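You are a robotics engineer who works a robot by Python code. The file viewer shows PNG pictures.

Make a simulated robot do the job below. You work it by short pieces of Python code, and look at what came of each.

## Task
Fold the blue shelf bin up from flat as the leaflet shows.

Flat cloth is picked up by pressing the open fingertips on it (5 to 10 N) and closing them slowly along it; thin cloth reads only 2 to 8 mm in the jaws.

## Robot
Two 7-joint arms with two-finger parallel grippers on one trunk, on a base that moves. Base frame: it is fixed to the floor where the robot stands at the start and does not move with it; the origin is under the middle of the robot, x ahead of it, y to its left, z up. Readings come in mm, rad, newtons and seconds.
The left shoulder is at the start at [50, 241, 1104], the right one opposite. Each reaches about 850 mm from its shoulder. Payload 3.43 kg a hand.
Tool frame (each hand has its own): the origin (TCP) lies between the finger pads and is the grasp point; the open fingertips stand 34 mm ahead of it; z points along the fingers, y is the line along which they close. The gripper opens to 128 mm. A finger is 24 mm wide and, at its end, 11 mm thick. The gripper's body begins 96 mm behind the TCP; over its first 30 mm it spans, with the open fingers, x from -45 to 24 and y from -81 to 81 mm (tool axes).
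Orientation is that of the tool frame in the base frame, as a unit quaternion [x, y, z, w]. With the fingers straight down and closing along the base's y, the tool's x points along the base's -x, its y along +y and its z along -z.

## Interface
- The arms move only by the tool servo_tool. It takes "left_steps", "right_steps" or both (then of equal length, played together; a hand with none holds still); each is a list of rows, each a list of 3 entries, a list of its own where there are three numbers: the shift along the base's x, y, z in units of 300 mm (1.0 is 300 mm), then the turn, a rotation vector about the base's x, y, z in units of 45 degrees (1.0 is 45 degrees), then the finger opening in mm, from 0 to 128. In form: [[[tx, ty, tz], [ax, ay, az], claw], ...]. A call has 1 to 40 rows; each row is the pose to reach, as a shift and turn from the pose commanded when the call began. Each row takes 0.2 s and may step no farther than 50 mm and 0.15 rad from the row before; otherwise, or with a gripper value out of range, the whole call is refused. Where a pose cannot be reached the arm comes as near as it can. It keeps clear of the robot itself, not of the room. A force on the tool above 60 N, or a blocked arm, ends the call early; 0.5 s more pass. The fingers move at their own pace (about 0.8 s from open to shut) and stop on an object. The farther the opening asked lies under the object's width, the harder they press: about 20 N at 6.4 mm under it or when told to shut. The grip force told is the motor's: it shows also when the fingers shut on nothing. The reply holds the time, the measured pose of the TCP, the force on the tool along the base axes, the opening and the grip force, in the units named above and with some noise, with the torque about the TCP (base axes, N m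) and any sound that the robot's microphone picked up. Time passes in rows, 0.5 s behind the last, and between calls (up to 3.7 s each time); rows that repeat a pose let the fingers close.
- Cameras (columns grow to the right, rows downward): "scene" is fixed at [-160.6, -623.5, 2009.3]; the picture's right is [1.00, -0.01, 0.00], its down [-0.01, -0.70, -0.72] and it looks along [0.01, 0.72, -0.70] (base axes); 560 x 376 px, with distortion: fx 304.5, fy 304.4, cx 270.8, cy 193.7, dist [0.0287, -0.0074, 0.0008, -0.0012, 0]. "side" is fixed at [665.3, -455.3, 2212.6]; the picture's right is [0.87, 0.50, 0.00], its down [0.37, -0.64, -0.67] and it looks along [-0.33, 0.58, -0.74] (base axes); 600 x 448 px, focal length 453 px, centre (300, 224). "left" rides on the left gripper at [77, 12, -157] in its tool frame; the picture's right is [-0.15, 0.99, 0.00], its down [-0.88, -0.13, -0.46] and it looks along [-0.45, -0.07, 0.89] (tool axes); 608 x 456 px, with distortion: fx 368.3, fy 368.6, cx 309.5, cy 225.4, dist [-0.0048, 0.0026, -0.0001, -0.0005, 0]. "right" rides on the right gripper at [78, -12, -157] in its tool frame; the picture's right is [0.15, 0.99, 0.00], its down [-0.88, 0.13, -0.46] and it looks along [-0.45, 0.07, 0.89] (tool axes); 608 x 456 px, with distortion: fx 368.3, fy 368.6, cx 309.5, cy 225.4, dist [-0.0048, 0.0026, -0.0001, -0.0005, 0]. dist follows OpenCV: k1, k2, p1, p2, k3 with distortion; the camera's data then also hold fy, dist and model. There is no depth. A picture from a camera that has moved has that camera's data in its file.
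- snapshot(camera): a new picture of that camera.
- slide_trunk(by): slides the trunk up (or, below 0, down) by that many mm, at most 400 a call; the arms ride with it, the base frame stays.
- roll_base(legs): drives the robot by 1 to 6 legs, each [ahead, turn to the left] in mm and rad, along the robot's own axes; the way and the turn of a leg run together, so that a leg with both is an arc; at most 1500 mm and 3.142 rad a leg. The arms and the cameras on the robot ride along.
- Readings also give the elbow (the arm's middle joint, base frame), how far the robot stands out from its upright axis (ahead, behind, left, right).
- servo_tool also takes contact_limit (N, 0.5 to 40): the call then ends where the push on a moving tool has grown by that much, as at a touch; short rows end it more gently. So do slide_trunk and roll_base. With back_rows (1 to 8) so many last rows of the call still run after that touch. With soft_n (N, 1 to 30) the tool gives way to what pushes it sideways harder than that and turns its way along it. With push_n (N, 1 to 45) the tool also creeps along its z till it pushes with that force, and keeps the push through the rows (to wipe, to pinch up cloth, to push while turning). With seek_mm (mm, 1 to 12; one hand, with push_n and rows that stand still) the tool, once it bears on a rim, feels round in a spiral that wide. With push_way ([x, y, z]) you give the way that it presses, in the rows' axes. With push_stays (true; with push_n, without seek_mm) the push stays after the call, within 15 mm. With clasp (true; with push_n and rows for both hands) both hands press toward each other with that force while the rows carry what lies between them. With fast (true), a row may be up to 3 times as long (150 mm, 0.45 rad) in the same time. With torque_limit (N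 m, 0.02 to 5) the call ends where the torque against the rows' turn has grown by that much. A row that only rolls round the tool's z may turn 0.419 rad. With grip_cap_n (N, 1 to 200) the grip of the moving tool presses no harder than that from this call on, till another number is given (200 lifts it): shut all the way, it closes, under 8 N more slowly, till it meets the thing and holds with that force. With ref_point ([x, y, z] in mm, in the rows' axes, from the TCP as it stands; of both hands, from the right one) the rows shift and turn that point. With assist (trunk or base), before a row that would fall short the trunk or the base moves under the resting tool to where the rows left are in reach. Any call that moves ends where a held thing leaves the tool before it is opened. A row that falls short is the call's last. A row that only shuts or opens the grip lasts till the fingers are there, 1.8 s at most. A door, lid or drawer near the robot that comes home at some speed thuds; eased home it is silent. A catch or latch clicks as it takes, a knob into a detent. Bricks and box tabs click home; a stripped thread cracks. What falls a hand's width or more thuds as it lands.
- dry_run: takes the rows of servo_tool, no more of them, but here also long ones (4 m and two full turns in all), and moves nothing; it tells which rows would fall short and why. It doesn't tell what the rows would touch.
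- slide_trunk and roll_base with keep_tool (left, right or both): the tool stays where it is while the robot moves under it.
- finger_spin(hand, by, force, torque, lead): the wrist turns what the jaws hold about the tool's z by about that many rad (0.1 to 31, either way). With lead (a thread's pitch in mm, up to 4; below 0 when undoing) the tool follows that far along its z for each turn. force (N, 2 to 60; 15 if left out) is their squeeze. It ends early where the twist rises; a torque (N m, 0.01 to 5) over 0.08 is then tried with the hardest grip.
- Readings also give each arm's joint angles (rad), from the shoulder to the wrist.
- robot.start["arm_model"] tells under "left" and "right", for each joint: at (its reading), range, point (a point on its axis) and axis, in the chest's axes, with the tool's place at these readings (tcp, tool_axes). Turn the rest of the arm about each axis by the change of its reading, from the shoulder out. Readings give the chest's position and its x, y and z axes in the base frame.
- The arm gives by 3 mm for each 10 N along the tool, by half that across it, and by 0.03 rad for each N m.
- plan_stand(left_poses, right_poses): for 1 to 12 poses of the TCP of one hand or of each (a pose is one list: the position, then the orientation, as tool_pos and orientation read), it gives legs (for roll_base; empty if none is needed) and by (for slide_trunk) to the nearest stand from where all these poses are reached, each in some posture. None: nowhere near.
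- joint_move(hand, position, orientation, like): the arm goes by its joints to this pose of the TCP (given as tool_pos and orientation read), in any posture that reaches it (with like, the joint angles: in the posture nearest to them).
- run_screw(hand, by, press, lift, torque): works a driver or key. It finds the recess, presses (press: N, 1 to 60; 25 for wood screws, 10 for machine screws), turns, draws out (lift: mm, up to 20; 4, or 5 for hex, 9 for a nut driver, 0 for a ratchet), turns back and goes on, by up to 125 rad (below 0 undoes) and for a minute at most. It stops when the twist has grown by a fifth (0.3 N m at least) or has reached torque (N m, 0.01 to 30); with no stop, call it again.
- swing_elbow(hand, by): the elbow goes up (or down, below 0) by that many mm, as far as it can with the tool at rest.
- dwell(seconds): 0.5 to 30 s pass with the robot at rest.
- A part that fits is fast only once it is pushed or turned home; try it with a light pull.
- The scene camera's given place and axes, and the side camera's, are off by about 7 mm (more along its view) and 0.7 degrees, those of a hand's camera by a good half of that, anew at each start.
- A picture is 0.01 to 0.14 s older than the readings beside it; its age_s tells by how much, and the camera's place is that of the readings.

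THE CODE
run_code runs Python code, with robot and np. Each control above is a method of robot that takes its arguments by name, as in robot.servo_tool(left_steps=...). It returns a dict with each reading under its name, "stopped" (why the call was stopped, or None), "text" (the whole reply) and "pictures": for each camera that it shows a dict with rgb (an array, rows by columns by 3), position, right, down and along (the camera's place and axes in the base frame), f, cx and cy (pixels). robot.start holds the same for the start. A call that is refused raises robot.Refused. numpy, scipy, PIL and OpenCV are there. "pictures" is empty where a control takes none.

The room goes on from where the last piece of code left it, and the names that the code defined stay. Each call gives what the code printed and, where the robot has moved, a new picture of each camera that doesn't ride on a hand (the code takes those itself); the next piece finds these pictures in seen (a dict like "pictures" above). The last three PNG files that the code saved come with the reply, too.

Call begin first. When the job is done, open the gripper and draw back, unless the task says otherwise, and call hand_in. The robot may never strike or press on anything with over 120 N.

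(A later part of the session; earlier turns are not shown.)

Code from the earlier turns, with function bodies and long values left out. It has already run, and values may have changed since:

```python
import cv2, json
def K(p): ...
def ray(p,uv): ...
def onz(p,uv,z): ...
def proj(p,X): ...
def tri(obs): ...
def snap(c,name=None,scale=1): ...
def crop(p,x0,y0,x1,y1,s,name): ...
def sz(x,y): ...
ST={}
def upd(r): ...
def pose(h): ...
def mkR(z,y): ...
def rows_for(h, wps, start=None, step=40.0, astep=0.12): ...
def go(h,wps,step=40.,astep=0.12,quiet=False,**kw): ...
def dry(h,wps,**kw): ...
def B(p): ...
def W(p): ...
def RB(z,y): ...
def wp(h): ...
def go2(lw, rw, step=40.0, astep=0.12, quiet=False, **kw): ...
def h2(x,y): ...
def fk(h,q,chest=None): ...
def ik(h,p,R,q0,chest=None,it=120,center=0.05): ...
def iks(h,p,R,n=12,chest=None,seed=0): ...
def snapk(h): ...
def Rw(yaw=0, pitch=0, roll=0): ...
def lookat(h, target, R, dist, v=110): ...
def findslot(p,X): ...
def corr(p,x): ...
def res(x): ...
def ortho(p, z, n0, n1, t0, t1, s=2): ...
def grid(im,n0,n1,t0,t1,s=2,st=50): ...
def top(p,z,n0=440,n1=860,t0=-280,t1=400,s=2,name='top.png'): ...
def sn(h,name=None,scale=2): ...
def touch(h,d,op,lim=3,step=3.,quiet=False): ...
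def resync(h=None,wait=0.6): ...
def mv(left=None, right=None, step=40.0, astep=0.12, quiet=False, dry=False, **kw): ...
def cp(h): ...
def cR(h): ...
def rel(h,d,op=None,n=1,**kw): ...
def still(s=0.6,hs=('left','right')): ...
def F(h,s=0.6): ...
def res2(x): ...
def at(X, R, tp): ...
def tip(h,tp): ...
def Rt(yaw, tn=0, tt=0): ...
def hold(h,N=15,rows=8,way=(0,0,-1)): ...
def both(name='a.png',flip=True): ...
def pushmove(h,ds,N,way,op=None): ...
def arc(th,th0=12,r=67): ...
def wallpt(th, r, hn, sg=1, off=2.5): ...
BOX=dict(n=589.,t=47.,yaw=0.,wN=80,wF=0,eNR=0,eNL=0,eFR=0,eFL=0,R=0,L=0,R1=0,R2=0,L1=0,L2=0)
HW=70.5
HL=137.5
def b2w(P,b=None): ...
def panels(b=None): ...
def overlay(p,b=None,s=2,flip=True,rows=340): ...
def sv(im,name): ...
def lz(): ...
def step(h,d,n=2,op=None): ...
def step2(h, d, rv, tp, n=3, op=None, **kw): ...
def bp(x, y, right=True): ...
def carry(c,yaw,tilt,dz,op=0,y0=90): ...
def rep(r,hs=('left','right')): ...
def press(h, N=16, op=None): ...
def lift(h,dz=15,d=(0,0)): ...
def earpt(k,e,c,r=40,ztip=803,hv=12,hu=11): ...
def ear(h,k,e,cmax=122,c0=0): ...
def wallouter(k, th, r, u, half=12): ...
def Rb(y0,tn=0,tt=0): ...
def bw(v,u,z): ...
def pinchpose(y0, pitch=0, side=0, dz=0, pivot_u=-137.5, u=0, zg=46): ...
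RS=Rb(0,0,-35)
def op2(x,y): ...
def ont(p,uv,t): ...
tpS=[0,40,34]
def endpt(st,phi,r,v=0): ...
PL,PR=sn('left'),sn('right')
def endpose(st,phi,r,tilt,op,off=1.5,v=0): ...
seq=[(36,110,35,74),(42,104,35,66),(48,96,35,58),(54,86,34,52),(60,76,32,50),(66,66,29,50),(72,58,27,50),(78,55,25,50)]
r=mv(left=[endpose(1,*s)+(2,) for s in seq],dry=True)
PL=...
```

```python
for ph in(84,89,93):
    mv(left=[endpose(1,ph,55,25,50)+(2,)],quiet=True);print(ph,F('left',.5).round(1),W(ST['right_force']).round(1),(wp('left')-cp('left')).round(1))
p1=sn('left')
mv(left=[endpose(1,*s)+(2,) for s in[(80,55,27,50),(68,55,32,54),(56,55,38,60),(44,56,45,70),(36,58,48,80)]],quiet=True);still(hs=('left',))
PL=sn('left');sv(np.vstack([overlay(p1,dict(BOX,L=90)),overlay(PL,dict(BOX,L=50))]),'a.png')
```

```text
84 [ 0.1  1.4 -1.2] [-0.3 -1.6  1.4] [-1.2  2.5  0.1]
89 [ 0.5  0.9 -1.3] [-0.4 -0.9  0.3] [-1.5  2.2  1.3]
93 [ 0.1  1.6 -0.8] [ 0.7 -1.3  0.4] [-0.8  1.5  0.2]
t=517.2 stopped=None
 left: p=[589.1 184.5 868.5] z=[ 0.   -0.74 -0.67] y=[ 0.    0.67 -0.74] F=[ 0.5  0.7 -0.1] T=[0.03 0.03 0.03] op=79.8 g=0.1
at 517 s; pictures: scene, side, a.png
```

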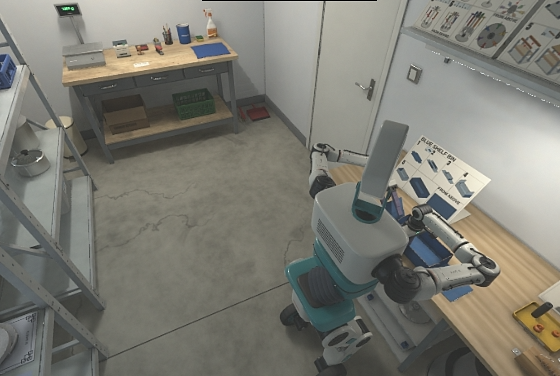

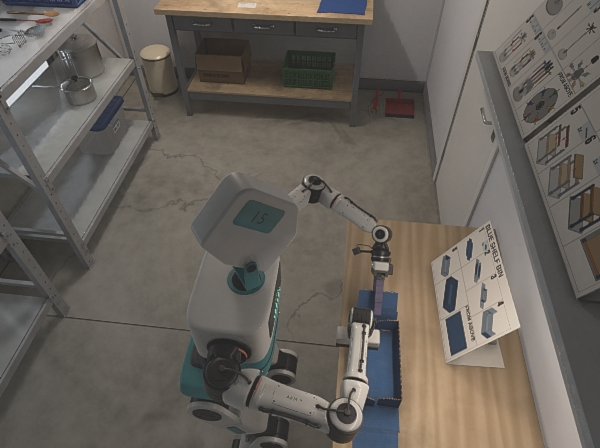

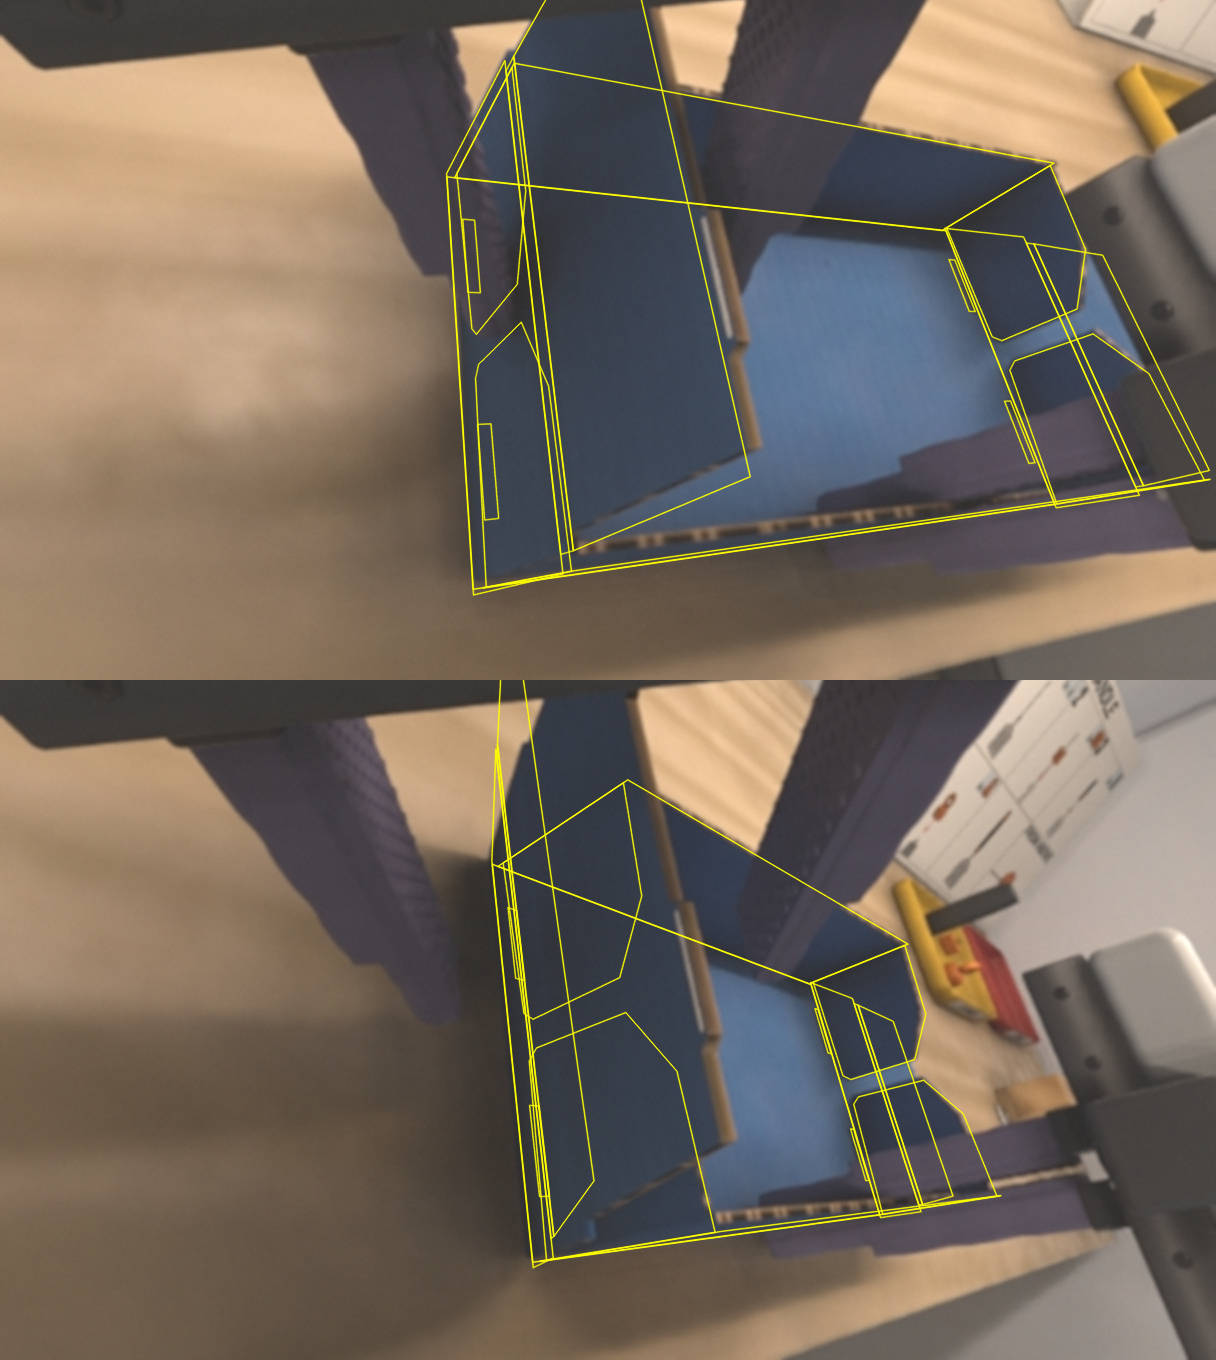

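```python
BOX.update(L=62,n=591,t=-0.5,yaw=-0.5)
zt=W(cR('left').apply([0,0,1]))
mv(left=[(cp('left')-zt*110,cR('left'),80,5)],quiet=True)
resync('right',0)
mv(right=[(cp('right')+[0,0,1],cR('right'),36,4),(cp('right')+[0,0,80],cR('right'),36,4)],quiet=True)
mv(right=[([570,-230,950],Rb(30),80),([590,-260,930],Rb(0,0,20),80)],left=[([590,230,1010],Rb(-30,0,-20),36),([560,150,1010],Rb(-70,0,-5),36)],quiet=True)
mv(left=[(bw(-HW,10,200),Rb(-90),36),(bw(-HW,0,115),Rb(-90),36,4)],quiet=True);still()
PL,PR=sn('left'),sn('right');sv(np.vstack([overlay(PL),overlay(PR)]),'a.png')
```

```text
t=527.3 stopped=None
 left: p=[516.8   1.1 896.1] z=[-0.   -0.01 -1.  ] y=[ 1.   -0.01 -0.  ] F=[ 0.3 -0.1 -0.6] T=[0. 0. 0.] op=35.9 g=0.1
 right: p=[ 590.  -259.6  931.4] z=[ 0.01  0.34 -0.94] y=[0.01 0.94 0.34] F=[-0.3  0.6  0.1] T=[0.01 0.03 0.  ] op=80.3 g=0.0
at 527 s; pictures: scene, side, a.png
```

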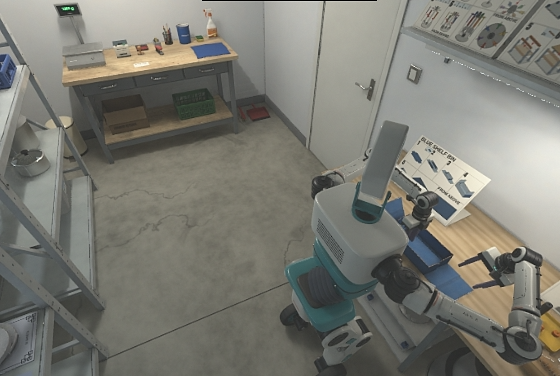

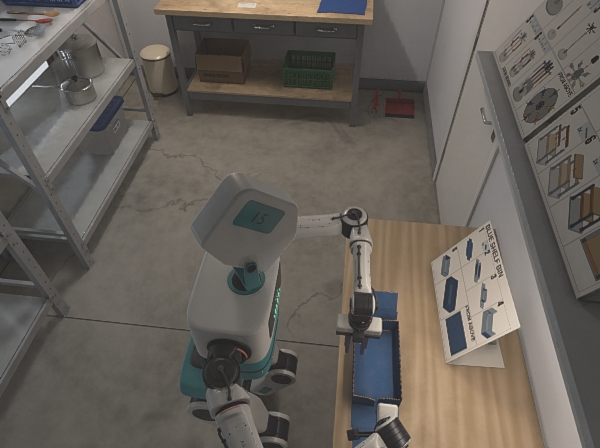

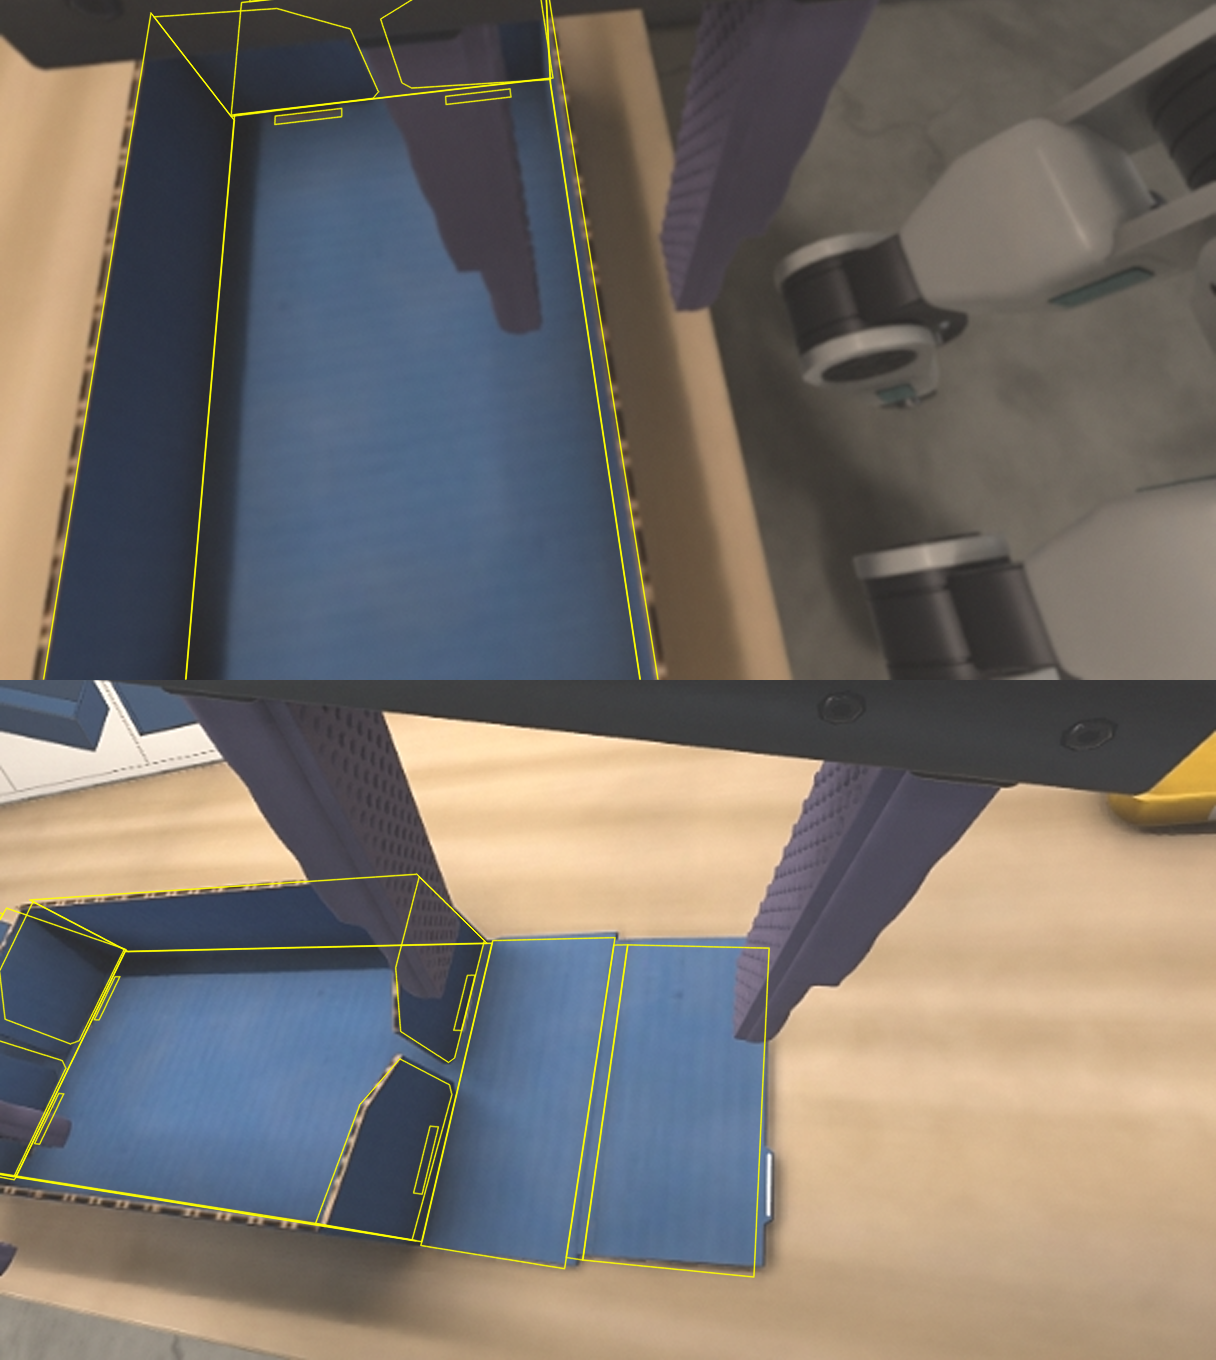

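```python
BOX.update(yaw=0.5,n=590.5,t=-1.5)
g=bw(-HW,0,46)
mv(left=[(g,Rb(-90),36,5),(g,Rb(-90),12,3)],quiet=True)
mv(left=[(g,Rb(-90),0,4)],grip_cap_n=200)
mv(left=[pinchpose(-90,-2,2,3,pivot_u=137.5)+(0,4)],quiet=True)
BOX.update(yaw=0,n=590,t=0)
mv(left=[pinchpose(-90,-5,2,1,pivot_u=137.5)+(0,6)])
RS=Rb(0,0,35);tpS=[0,-40,34]
w=[(at([590,-302,850],RS,tpS),RS,80,4),(at([590,-298,790],RS,tpS),RS,80,4)]
r=mv(right=w,dry=True)
if 'every row' in r['text']:
    mv(right=w,quiet=True);still();print(tip('right',tpS),W(ST['right_elbow']))
    PR=sn('right');sv(overlay(PR),'a.png')
```

```text
t=531.9 stopped=None
 left: p=[519.8  -3.  828.2] z=[ 0.01 -0.01 -1.  ] y=[1.   0.01 0.01] F=[ 0.6  0.1 -0.6] T=[ 0.02  0.01 -0.04] op=2.5 g=20.1
t=534.5 stopped=None
 left: p=[517.1   5.9 840.3] z=[ 0.04 -0.09 -1.  ] y=[ 1.   -0.    0.04] F=[-0.1 -0.2  0.3] T=[ 0.07 -0.02  0.03] op=2.5 g=19.9
every row is in reach
t=537.2 stopped=None
 left: p=[517.    6.  840.2] z=[ 0.04 -0.09 -1.  ] y=[ 1.   -0.    0.04] F=[-0.1 -0.3 -0.2] T=[ 0.09 -0.06 -0.02] op=2.5 g=20.8
 right: p=[ 588.2 -284.8  841.9] z=[ 0.    0.58 -0.82] y=[0.   0.82 0.58] F=[-0.2  1.  -0.1] T=[-0.02 -0.01  0.02] op=80.3 g=0.1
[ 588.119 -298.004  791.083] [ 306.889 -522.485 1077.9  ]
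at 537 s; pictures: scene, side, a.png
```

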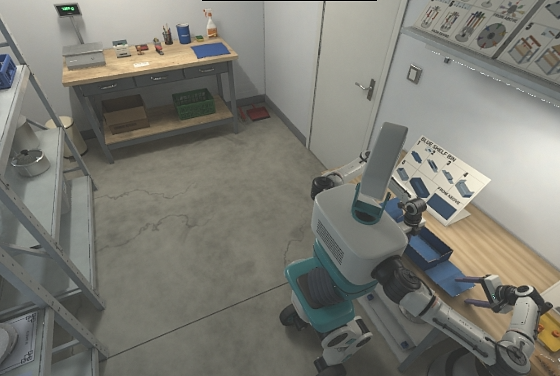

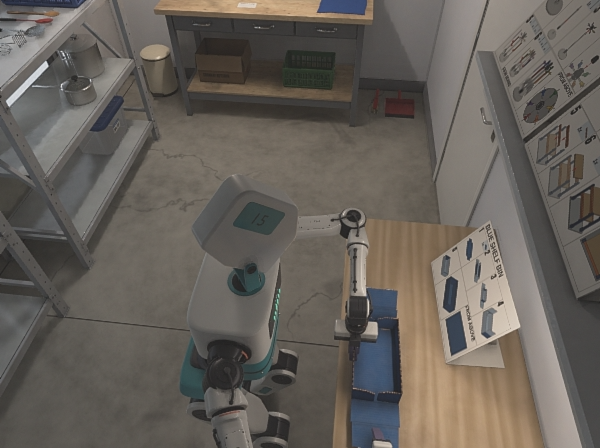

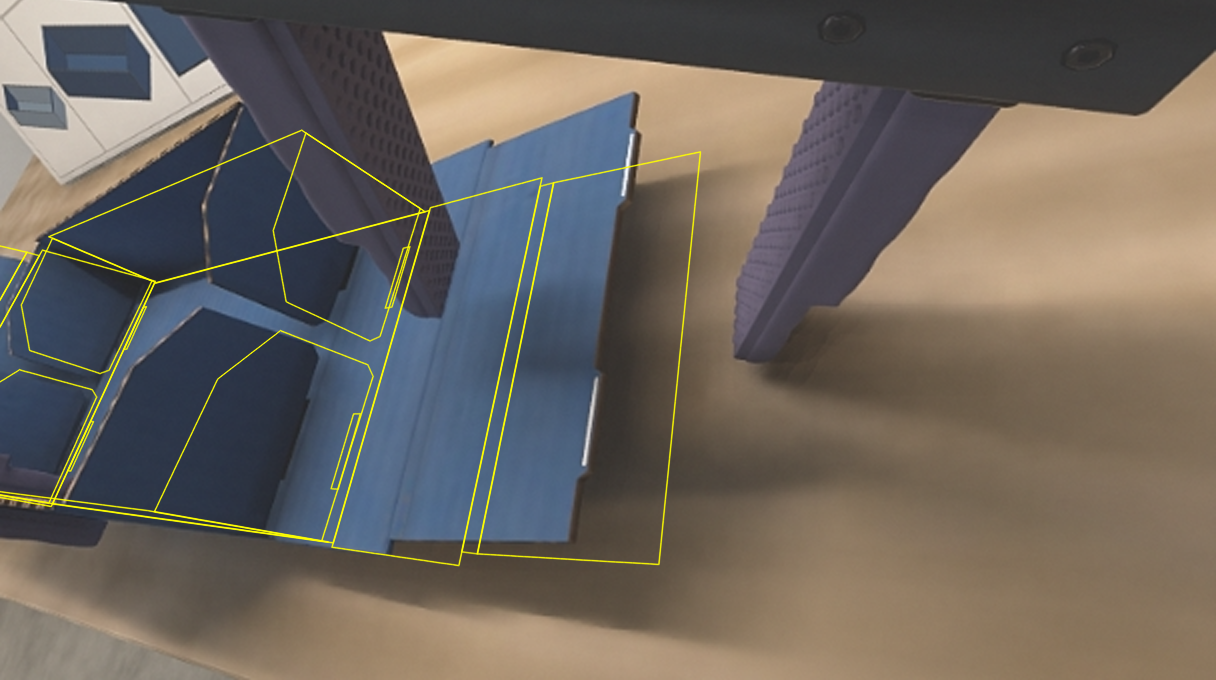

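```python
print(ont(PR,op2(572,541),-275.5),ont(PR,op2(635,93),-275.5))
mv(right=[(at([590,-255,790],RS,tpS),RS,80,7)],quiet=True);print(F('right',.5))
mv(right=[(at(endpt(-1,5,116),RS,tpS),RS,80,7)],left=[pinchpose(-90,0,0,-1.5)+(0,7)],quiet=True)
mv(right=[(at(endpt(-1,ph,115),RS,tpS),RS,80,2) for ph in(10,15,20,25,30)]);still()
PR=sn('right');BOX.update(R=30,R1=4,R2=4);sv(overlay(PR),'a.png')
```

```text
[ 525.12  -275.5    816.948] [ 653.557 -275.5    819.477]
[-1.018  0.667  0.1  ]
t=543.5 stopped=None
 right: p=[ 589.1 -224.6  892.1] z=[ 0.    0.58 -0.82] y=[0.   0.82 0.58] F=[ 0.1  0.1 -0.9] T=[-0.01 -0.01 -0.01] op=80.7 g=0.5
t=544.1 stopped=None
 left: p=[517.9   1.8 828.4] z=[ 0.   -0.01 -1.  ] y=[1. 0. 0.] F=[ 0.2 -0.4  2.6] T=[ 0.11 -0.04  0.05] op=2.5 g=19.7
 right: p=[ 589.  -224.7  891.9] z=[ 0.    0.58 -0.82] y=[0.   0.82 0.58] F=[ 0.5 -0.2  0. ] T=[-0.04 -0.01  0.01] op=80.7 g=0.7
at 544 s; pictures: scene, side, a.png
```

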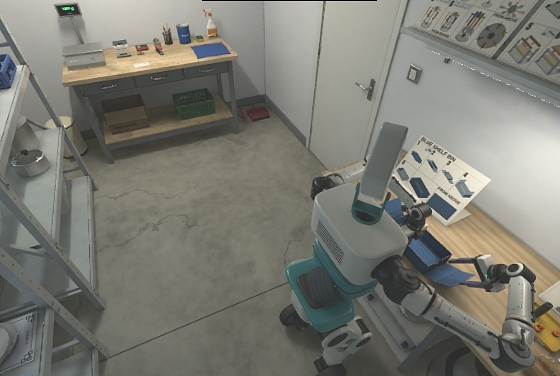

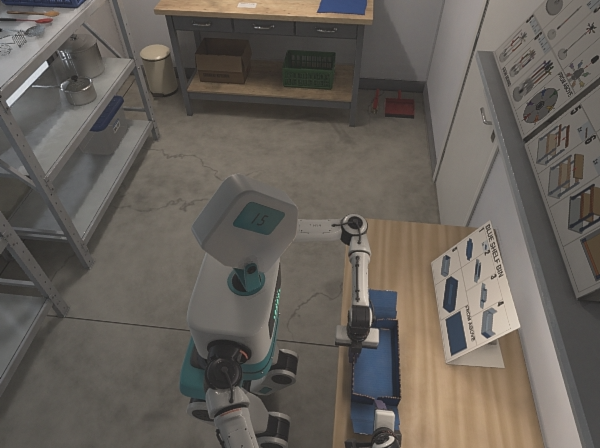

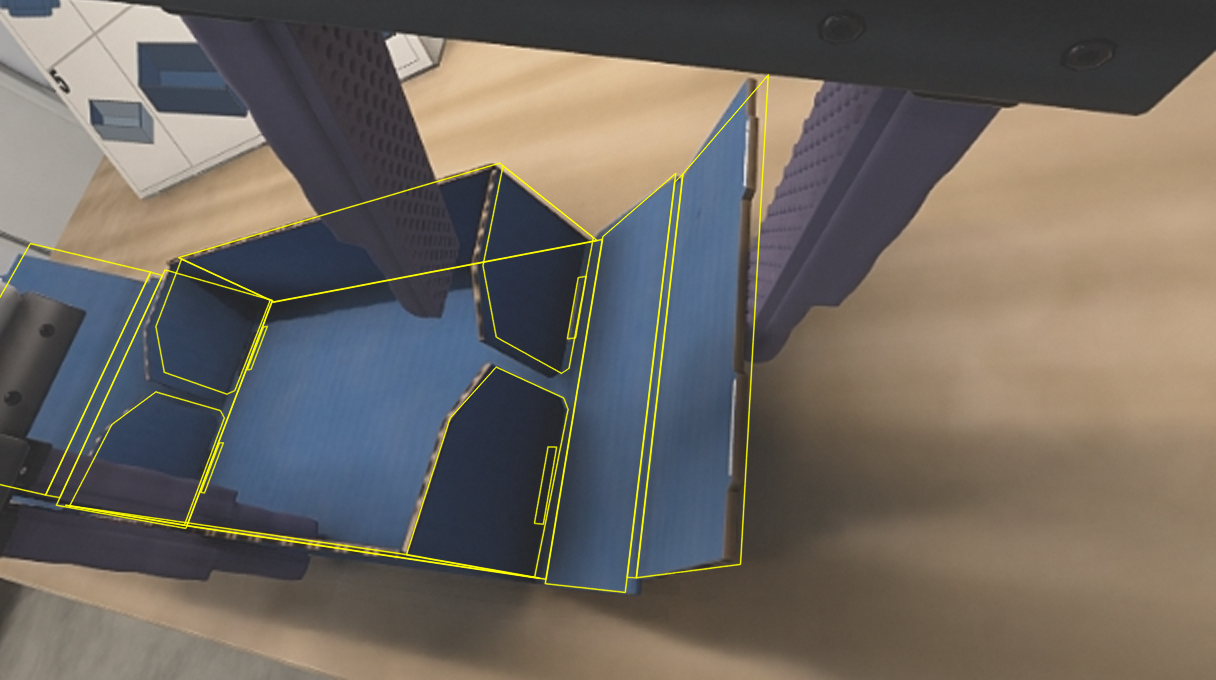

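```python
mv(right=[endpose(-1,*s)+(2,) for s in seq],quiet=True);print(F('right',.5))
for ph in(84,89,92):
    mv(right=[endpose(-1,ph,55,25,50)+(2,)],quiet=True);print(ph,F('right',.5).round(1),W(ST['left_force']).round(1),(wp('right')-cp('right')).round(1))
p1=sn('right')
mv(right=[endpose(-1,*s)+(2,) for s in[(80,55,27,50),(68,55,30,54),(56,55,34,60),(48,56,36,70)]],quiet=True)
zt=W(cR('right').apply([0,0,1]))
mv(right=[(cp('right')-zt*110,cR('right'),70,5)],quiet=True);still()
PR=sn('right');BOX.update(R=62,R1=0,R2=0);sv(np.vstack([overlay(p1,dict(BOX,R=90)),overlay(PR)]),'a.png')
```

```text
[ 0.413 -2.04  -0.7  ]
84 [-0.6 -0.4 -0.8] [-0.3  1.6  2.7] [-2.1  0.4  3.2]
89 [-0.3 -1.8 -0.1] [0.9 2.9 3.3] [-0.5  0.   1.6]
92 [-0.3 -1.6 -0.4] [-0.4  1.9  3.4] [-1.2 -0.3  2. ]
t=555.7 stopped=None
 left: p=[517.4   2.4 828.1] z=[ 0.   -0.01 -1.  ] y=[1. 0. 0.] F=[-0.2  0.4  3.8] T=[0.  0.  0.1] op=2.5 g=19.8
 right: p=[ 589.3 -231.9  958.2] z=[ 0.    0.59 -0.81] y=[0.   0.81 0.59] F=[ 0.9  0.8 -0.2] T=[ 0.    0.   -0.02] op=69.6 g=0.1
at 556 s; pictures: scene, side, a.png
```

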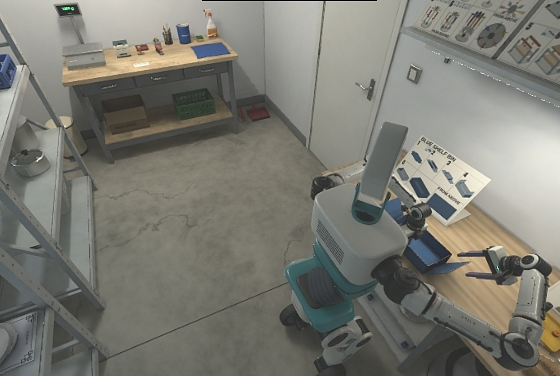

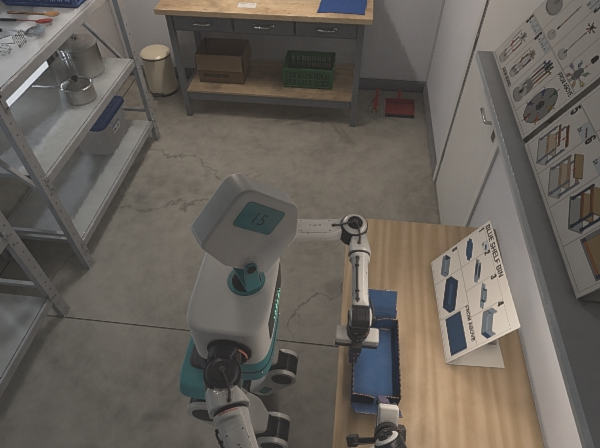

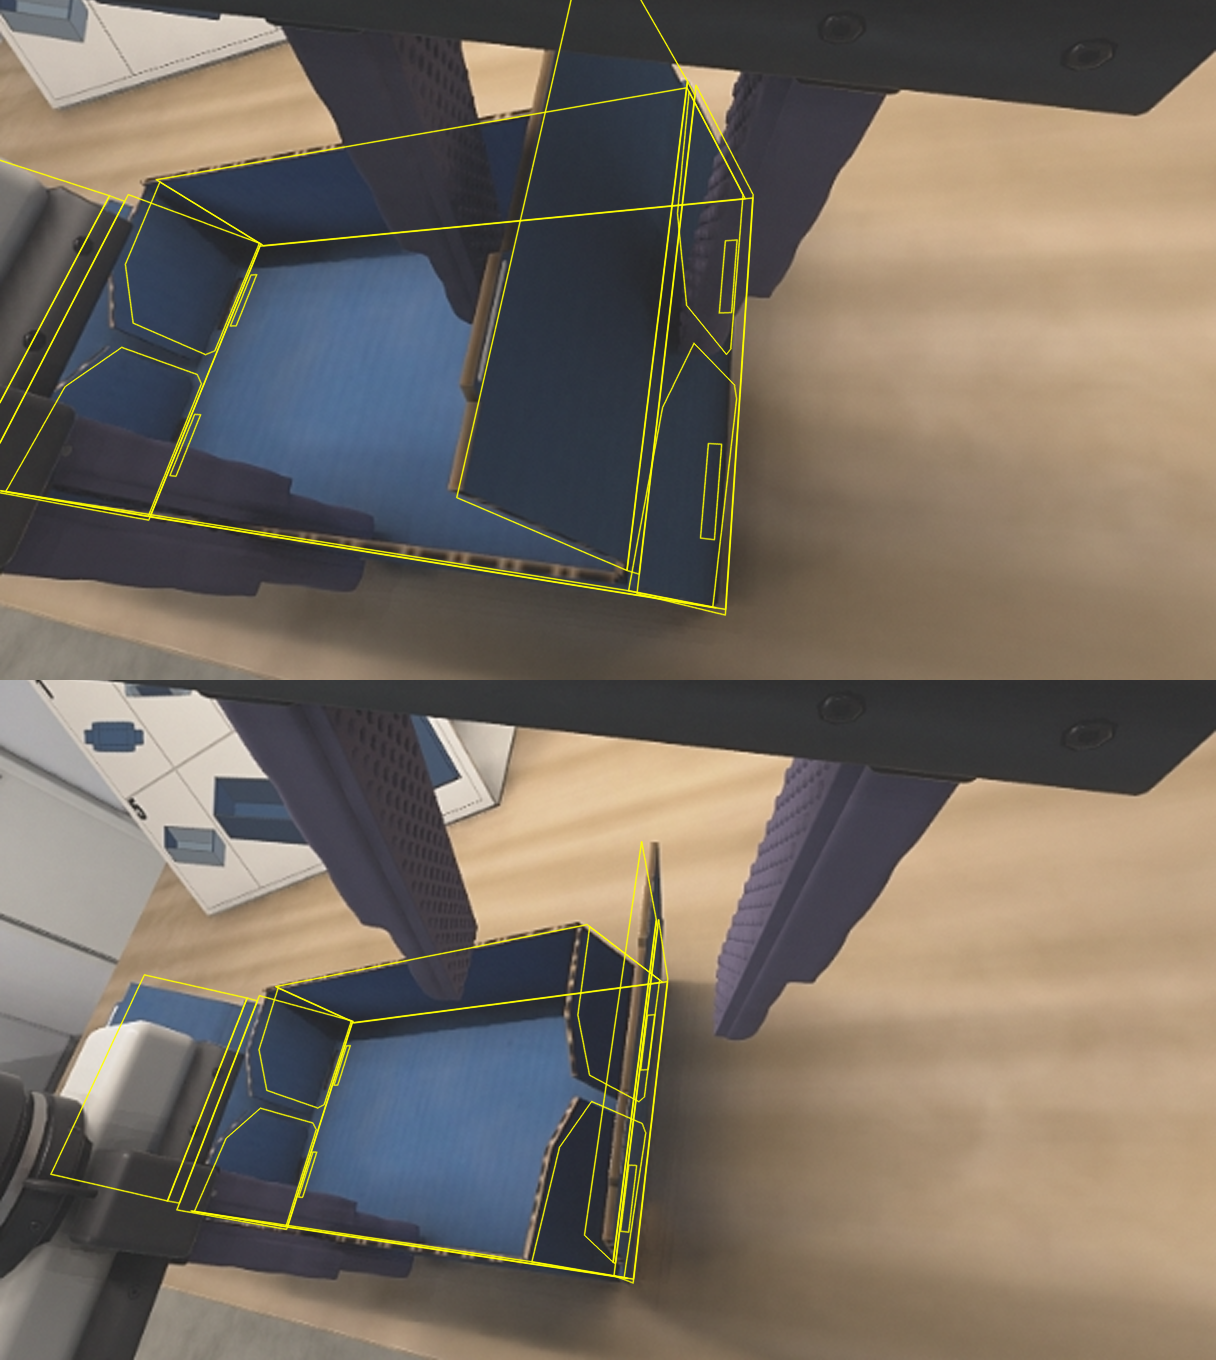

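```python
BOX.update(R=59,eFR=92,eNR=90,eNL=86,eFL=86,t=1)
resync('left',0)
mv(left=[(cp('left')+[0,0,1],cR('left'),30,4),(cp('left')+[0,0,75],cR('left'),30,4)],quiet=True)
mv(left=[(bw(0,45,120),Rb(-90),80,4),(bw(0,45,44),Rb(-90),80,5)],quiet=True)
rel('left',[0,0,-14],step=2,contact_limit=3,quiet=True)
hold('left',15)
mv(right=[([590,-150,1000],Rb(0),128)],quiet=True);still()
PL,PR=sn('left'),sn('right');sv(np.vstack([overlay(PL),overlay(PR)]),'a.png')
```

```text
t=562.0 stopped=stopped in row 6 (left hand): the force on the tool changed by as much as was asked; the commanded pose now lies on the row's line, as far along as the tool got
 left: p=[592.1  43.7 817.3] z=[-0. -0. -1.] y=[ 1. -0. -0.] F=[0.2 0.5 0.5] T=[ 0.02 -0.05  0.  ] op=79.9 g=0.0
t=563.8 stopped=None
 left: p=[592.2  43.7 817.1] z=[ 0.  0. -1.] y=[ 1. -0.  0.] F=[-2.3  2.3 14. ] T=[ 0.12 -0.01  0.01] op=79.8 g=0.1
t=566.9 stopped=None
 left: p=[592.3  43.6 817.1] z=[ 0.  0. -1.] y=[ 1. -0.  0.] F=[-1.5  3.2 13.3] T=[ 0.11 -0.    0.  ] op=79.9 g=0.0
 right: p=[ 589.7 -151.5 1001.2] z=[ 0.01  0.   -1.  ] y=[0. 1. 0.] F=[-1.3 -0.7  0.1] T=[-0.03 -0.03 -0.01] op=127.8 g=0.0
at 567 s; pictures: scene, side, a.png
```

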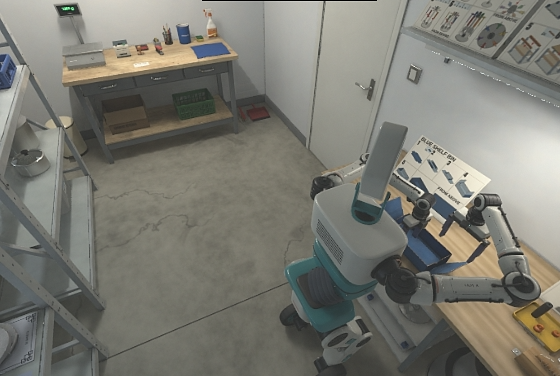

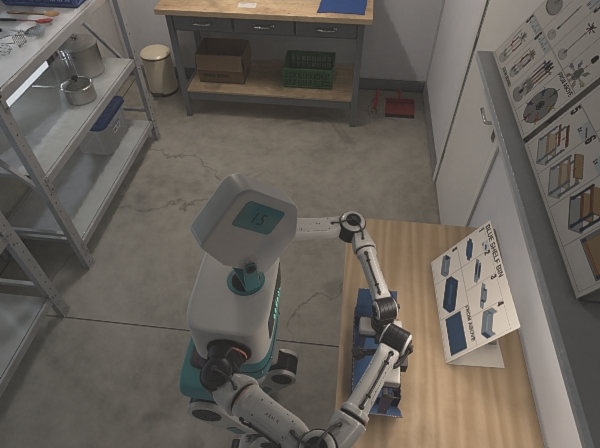

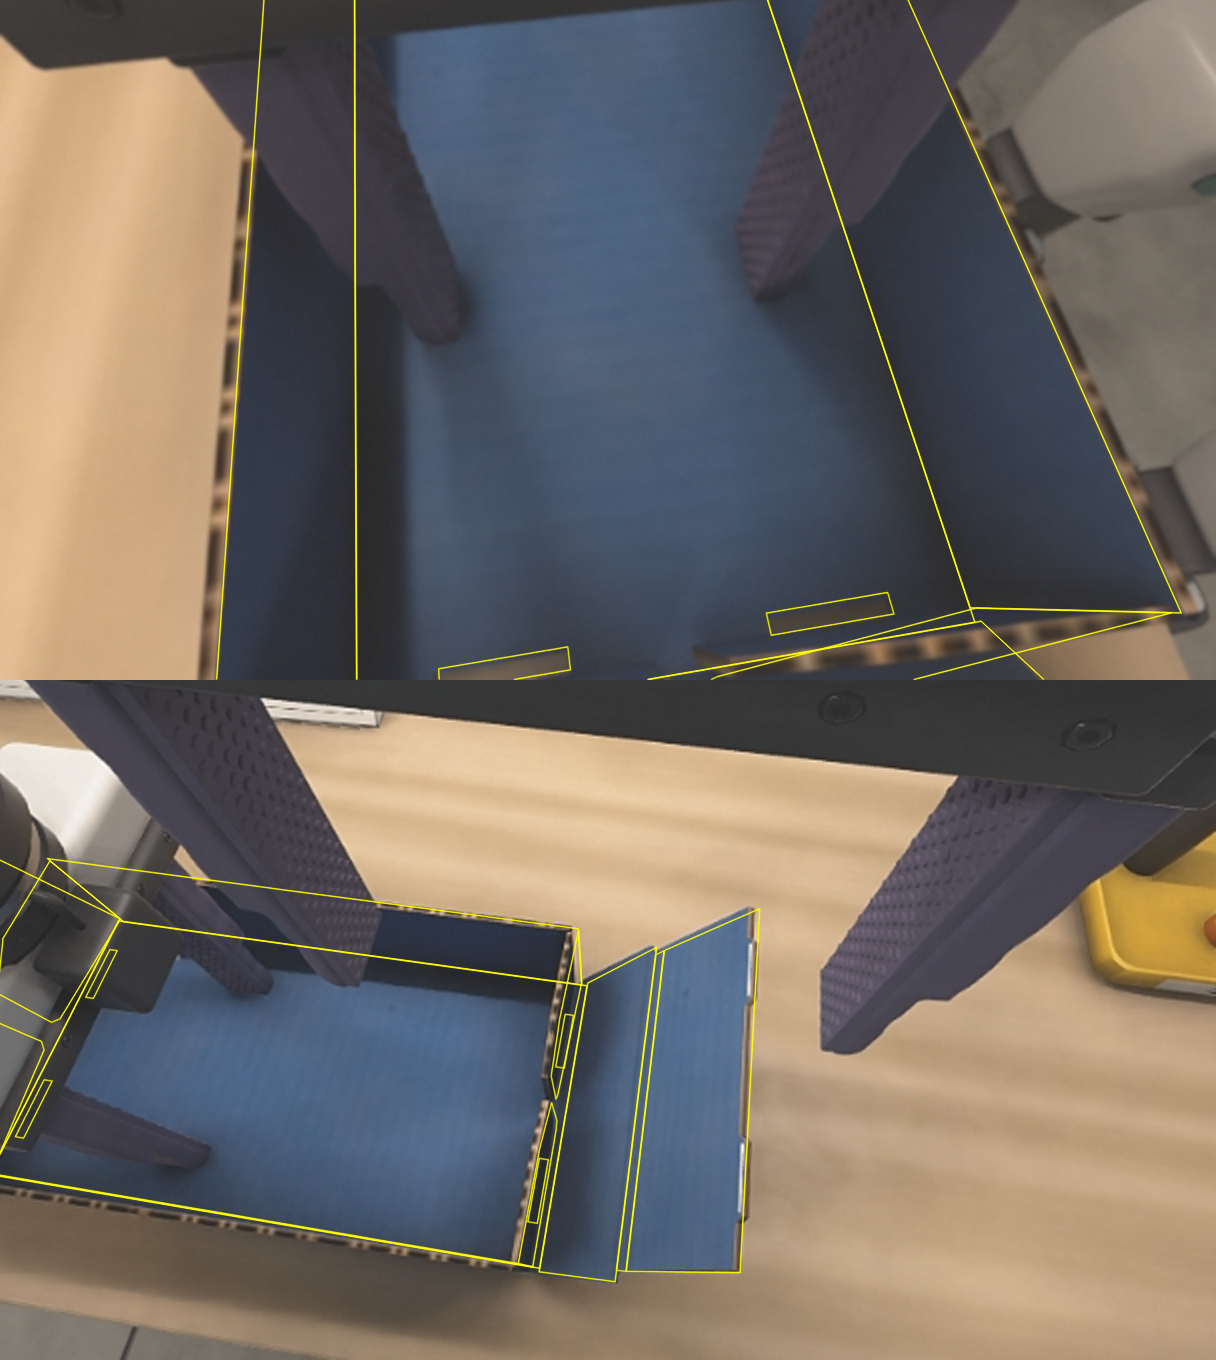

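```python
BOX.update(t=2,wN=88,wF=88,eFR=94,eNR=93)
def flapgeo(beta,phi=90,share=0.5):
    # (U,z) of second crease, flap direction and outer normal; U is outward
    a=np.radians(phi);H1=np.array([HL+67*np.cos(a),67*np.sin(a)])
    s=a+np.radians(beta*share);H2=H1+7*np.array([np.cos(s),np.sin(s)])
    g=a+np.radians(beta);d=np.array([np.cos(g),np.sin(g)]);m=np.array([np.sin(g),-np.cos(g)])
    return H2,d,m
def handUZ(st,I,al,w,v=0):
    R=Rb(0,0,-st*al);return (at(b2w([v,st*I[0],I[1]]),R,[0,-st*w/2,34]),R,w)
def rollpose(st,beta,r,al,w,phi=90,gap=0,show=False):
    H2,d,m=flapgeo(beta,phi);a=np.radians(al);y=np.array([np.cos(a),-np.sin(a)])
    C=H2+r*d+(1.5+gap+5.5*abs(y@m))*m;I=C+5.5*y
    if show: print(beta,'I',I.round(1),'E',(I+w*y).round(1))
    return handUZ(st,I,al,w)
P1a=[(0,40,42,50,50),(0,40,40,50,58),(4,40,37,50,64),(6,40,33,50,72),(8,41,28,50,80),(10,42,24,50,87),(16,43,22,50,90),(26,43,22,50,90),(36,43,22,50,90)]
P1b=[(46,43,22,50,90),(56,43,22,50,90),(66,43,22,50,90),(75,44,22,50,90),(83,44,22,50,90)]
for s in P1a+P1b: rollpose(-1,*s,show=True)
s0=rollpose(-1,*P1a[0])
pre=[(s0[0]+[0,-25,70],s0[1],50),(s0[0]+[0,-12,12],s0[1],50,4)]
r=mv(right=pre+[rollpose(-1,*s) for s in P1a+P1b],dry=True)
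if 'every row' in r['text']:
    mv(right=[([590,-240,1010],Rb(0,0,20),50)]+pre,quiet=True)
    mv(right=[rollpose(-1,*s)+(2,) for s in P1a]);still()
    PR=sn('right');sv(overlay(PR,dict(BOX,R=90,R1=18,R2=18)),'a.png')
```

```text
0 I [220.2  79.2] E [257.4  45.7]
0 I [208.   89.5] E [246.3  57.3]
4 I [195.4  97.8] E [235.3  67.7]
6 I [179.4 105.2] E [221.4  78. ]
8 I [162.6 111.1] E [206.7  87.6]
10 I [146.8 114.1] E [192.5  93.8]
16 I [135.4 114.8] E [181.7  96.1]
26 I [126.8 112.7] E [173.2  93.9]
36 I [118.7 109. ] E [165.1  90.2]
46 I [111.4 103.8] E [157.8  85.1]
56 I [105.1  97.4] E [151.5  78.6]
66 I [100.2  89.8] E [146.6  71.1]
75 I [96.4 84. ] E [142.8  65.2]
83 I [94.6 78.4] E [141.   59.7]
every row is in reach
t=573.4 stopped=None
 right: p=[ 590.6 -153.1  912.5] z=[ 0.01  0.37 -0.93] y=[0.   0.93 0.37] F=[-1.6 -2.2  0. ] T=[-0.03  0.03  0.04] op=49.7 g=0.0
t=574.0 stopped=None
 left: p=[592.3  43.5 817.1] z=[ 0.  0. -1.] y=[ 1. -0.  0.] F=[-1.2  2.2 15.4] T=[0.15 0.09 0.02] op=79.9 g=0.1
 right: p=[ 590.6 -153.1  912.4] z=[ 0.01  0.37 -0.93] y=[0.   0.93 0.37] F=[-1.6 -2.9 -0.2] T=[-0.06  0.02  0.09] op=49.7 g=0.0
at 574 s; pictures: scene, side, a.png
```

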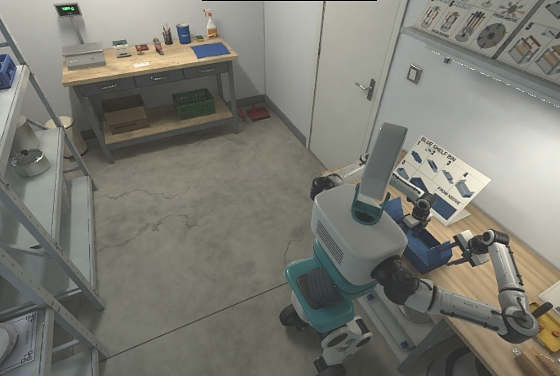

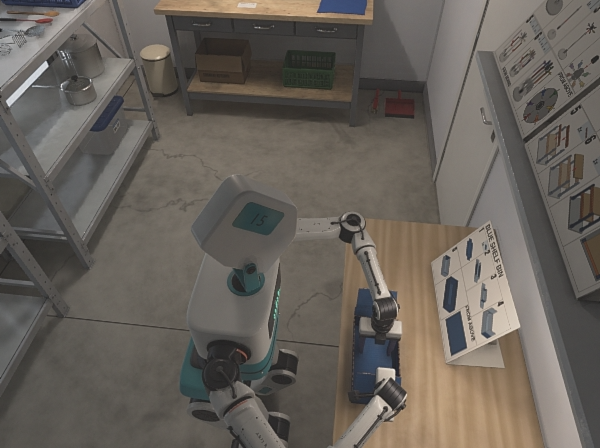

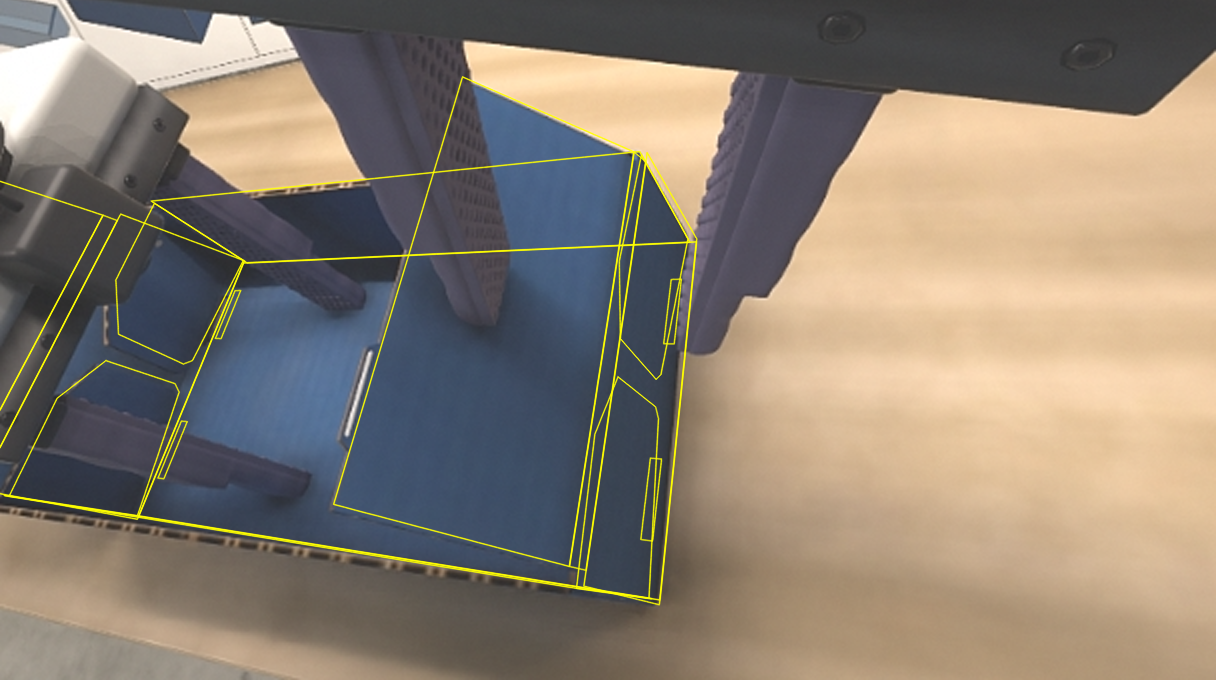

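```python
def rollE(st,beta,al,w,EU=140.5,show=False):
    H2,d,m=flapgeo(beta);a=np.radians(al);IU=EU-w*np.cos(a)
    z=H2[1]+(1.5-(IU-H2[0])*m[0])/m[1];I=np.array([IU,z])
    if show: print(beta,'I',I.round(1),'r',round((I-H2)@d,1),'Ez',round(z-w*np.sin(a),1))
    return handUZ(st,I,al,w)
for s in P1b:
    mv(right=[rollpose(-1,*s)+(2,)],quiet=True);print(s[0],F('right',.5).round(1),ST['right_opening'],(wp('right')-cp('right')).round(1))
for s in[(91,22,50),(99,22,50)]:
    mv(right=[rollE(-1,*s,show=True)+(2,)],quiet=True);f=F('right',.5);print(s[0],f.round(1),ST['right_opening'],(wp('right')-cp('right')).round(1))
    if np.linalg.norm(f)>10: break
PR=sn('right');sv(np.vstack([overlay(PR,dict(BOX,R=90,R1=49,R2=50)),cv2.resize(PR['rgb'][:340][::-1,::-1],None,fx=2,fy=2,interpolation=cv2.INTER_CUBIC)]),'a.png')
```

```text
46 [-0.8 -2.7  1. ] 49.7 [-0.  -0.3  1.4]
56 [-1.3 -1.2  0.8] 50.2 [ 0.8 -0.5 -0. ]
66 [-0.1 -0.9  1.2] 50.2 [-0.7 -0.9  1.7]
75 [ 0.2 -1.7  1.8] 49.7 [ 0.7 -0.8  1.1]
83 [ 1.2 -0.2  2.8] 50.2 [ 0.4 -0.3 -0.2]
91 I [94.1 72.7] r 38.3 Ez 54.0
91 [-0.5  0.3  2.7] 50.6 [ 0.4 -0.  -0.5]
99 I [94.1 67. ] r 38.3 Ez 48.3
99 [0.9 0.4 1.6] 50.6 [-0.2  0.9 -0.4]
at 583 s; pictures: scene, side, a.png
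```

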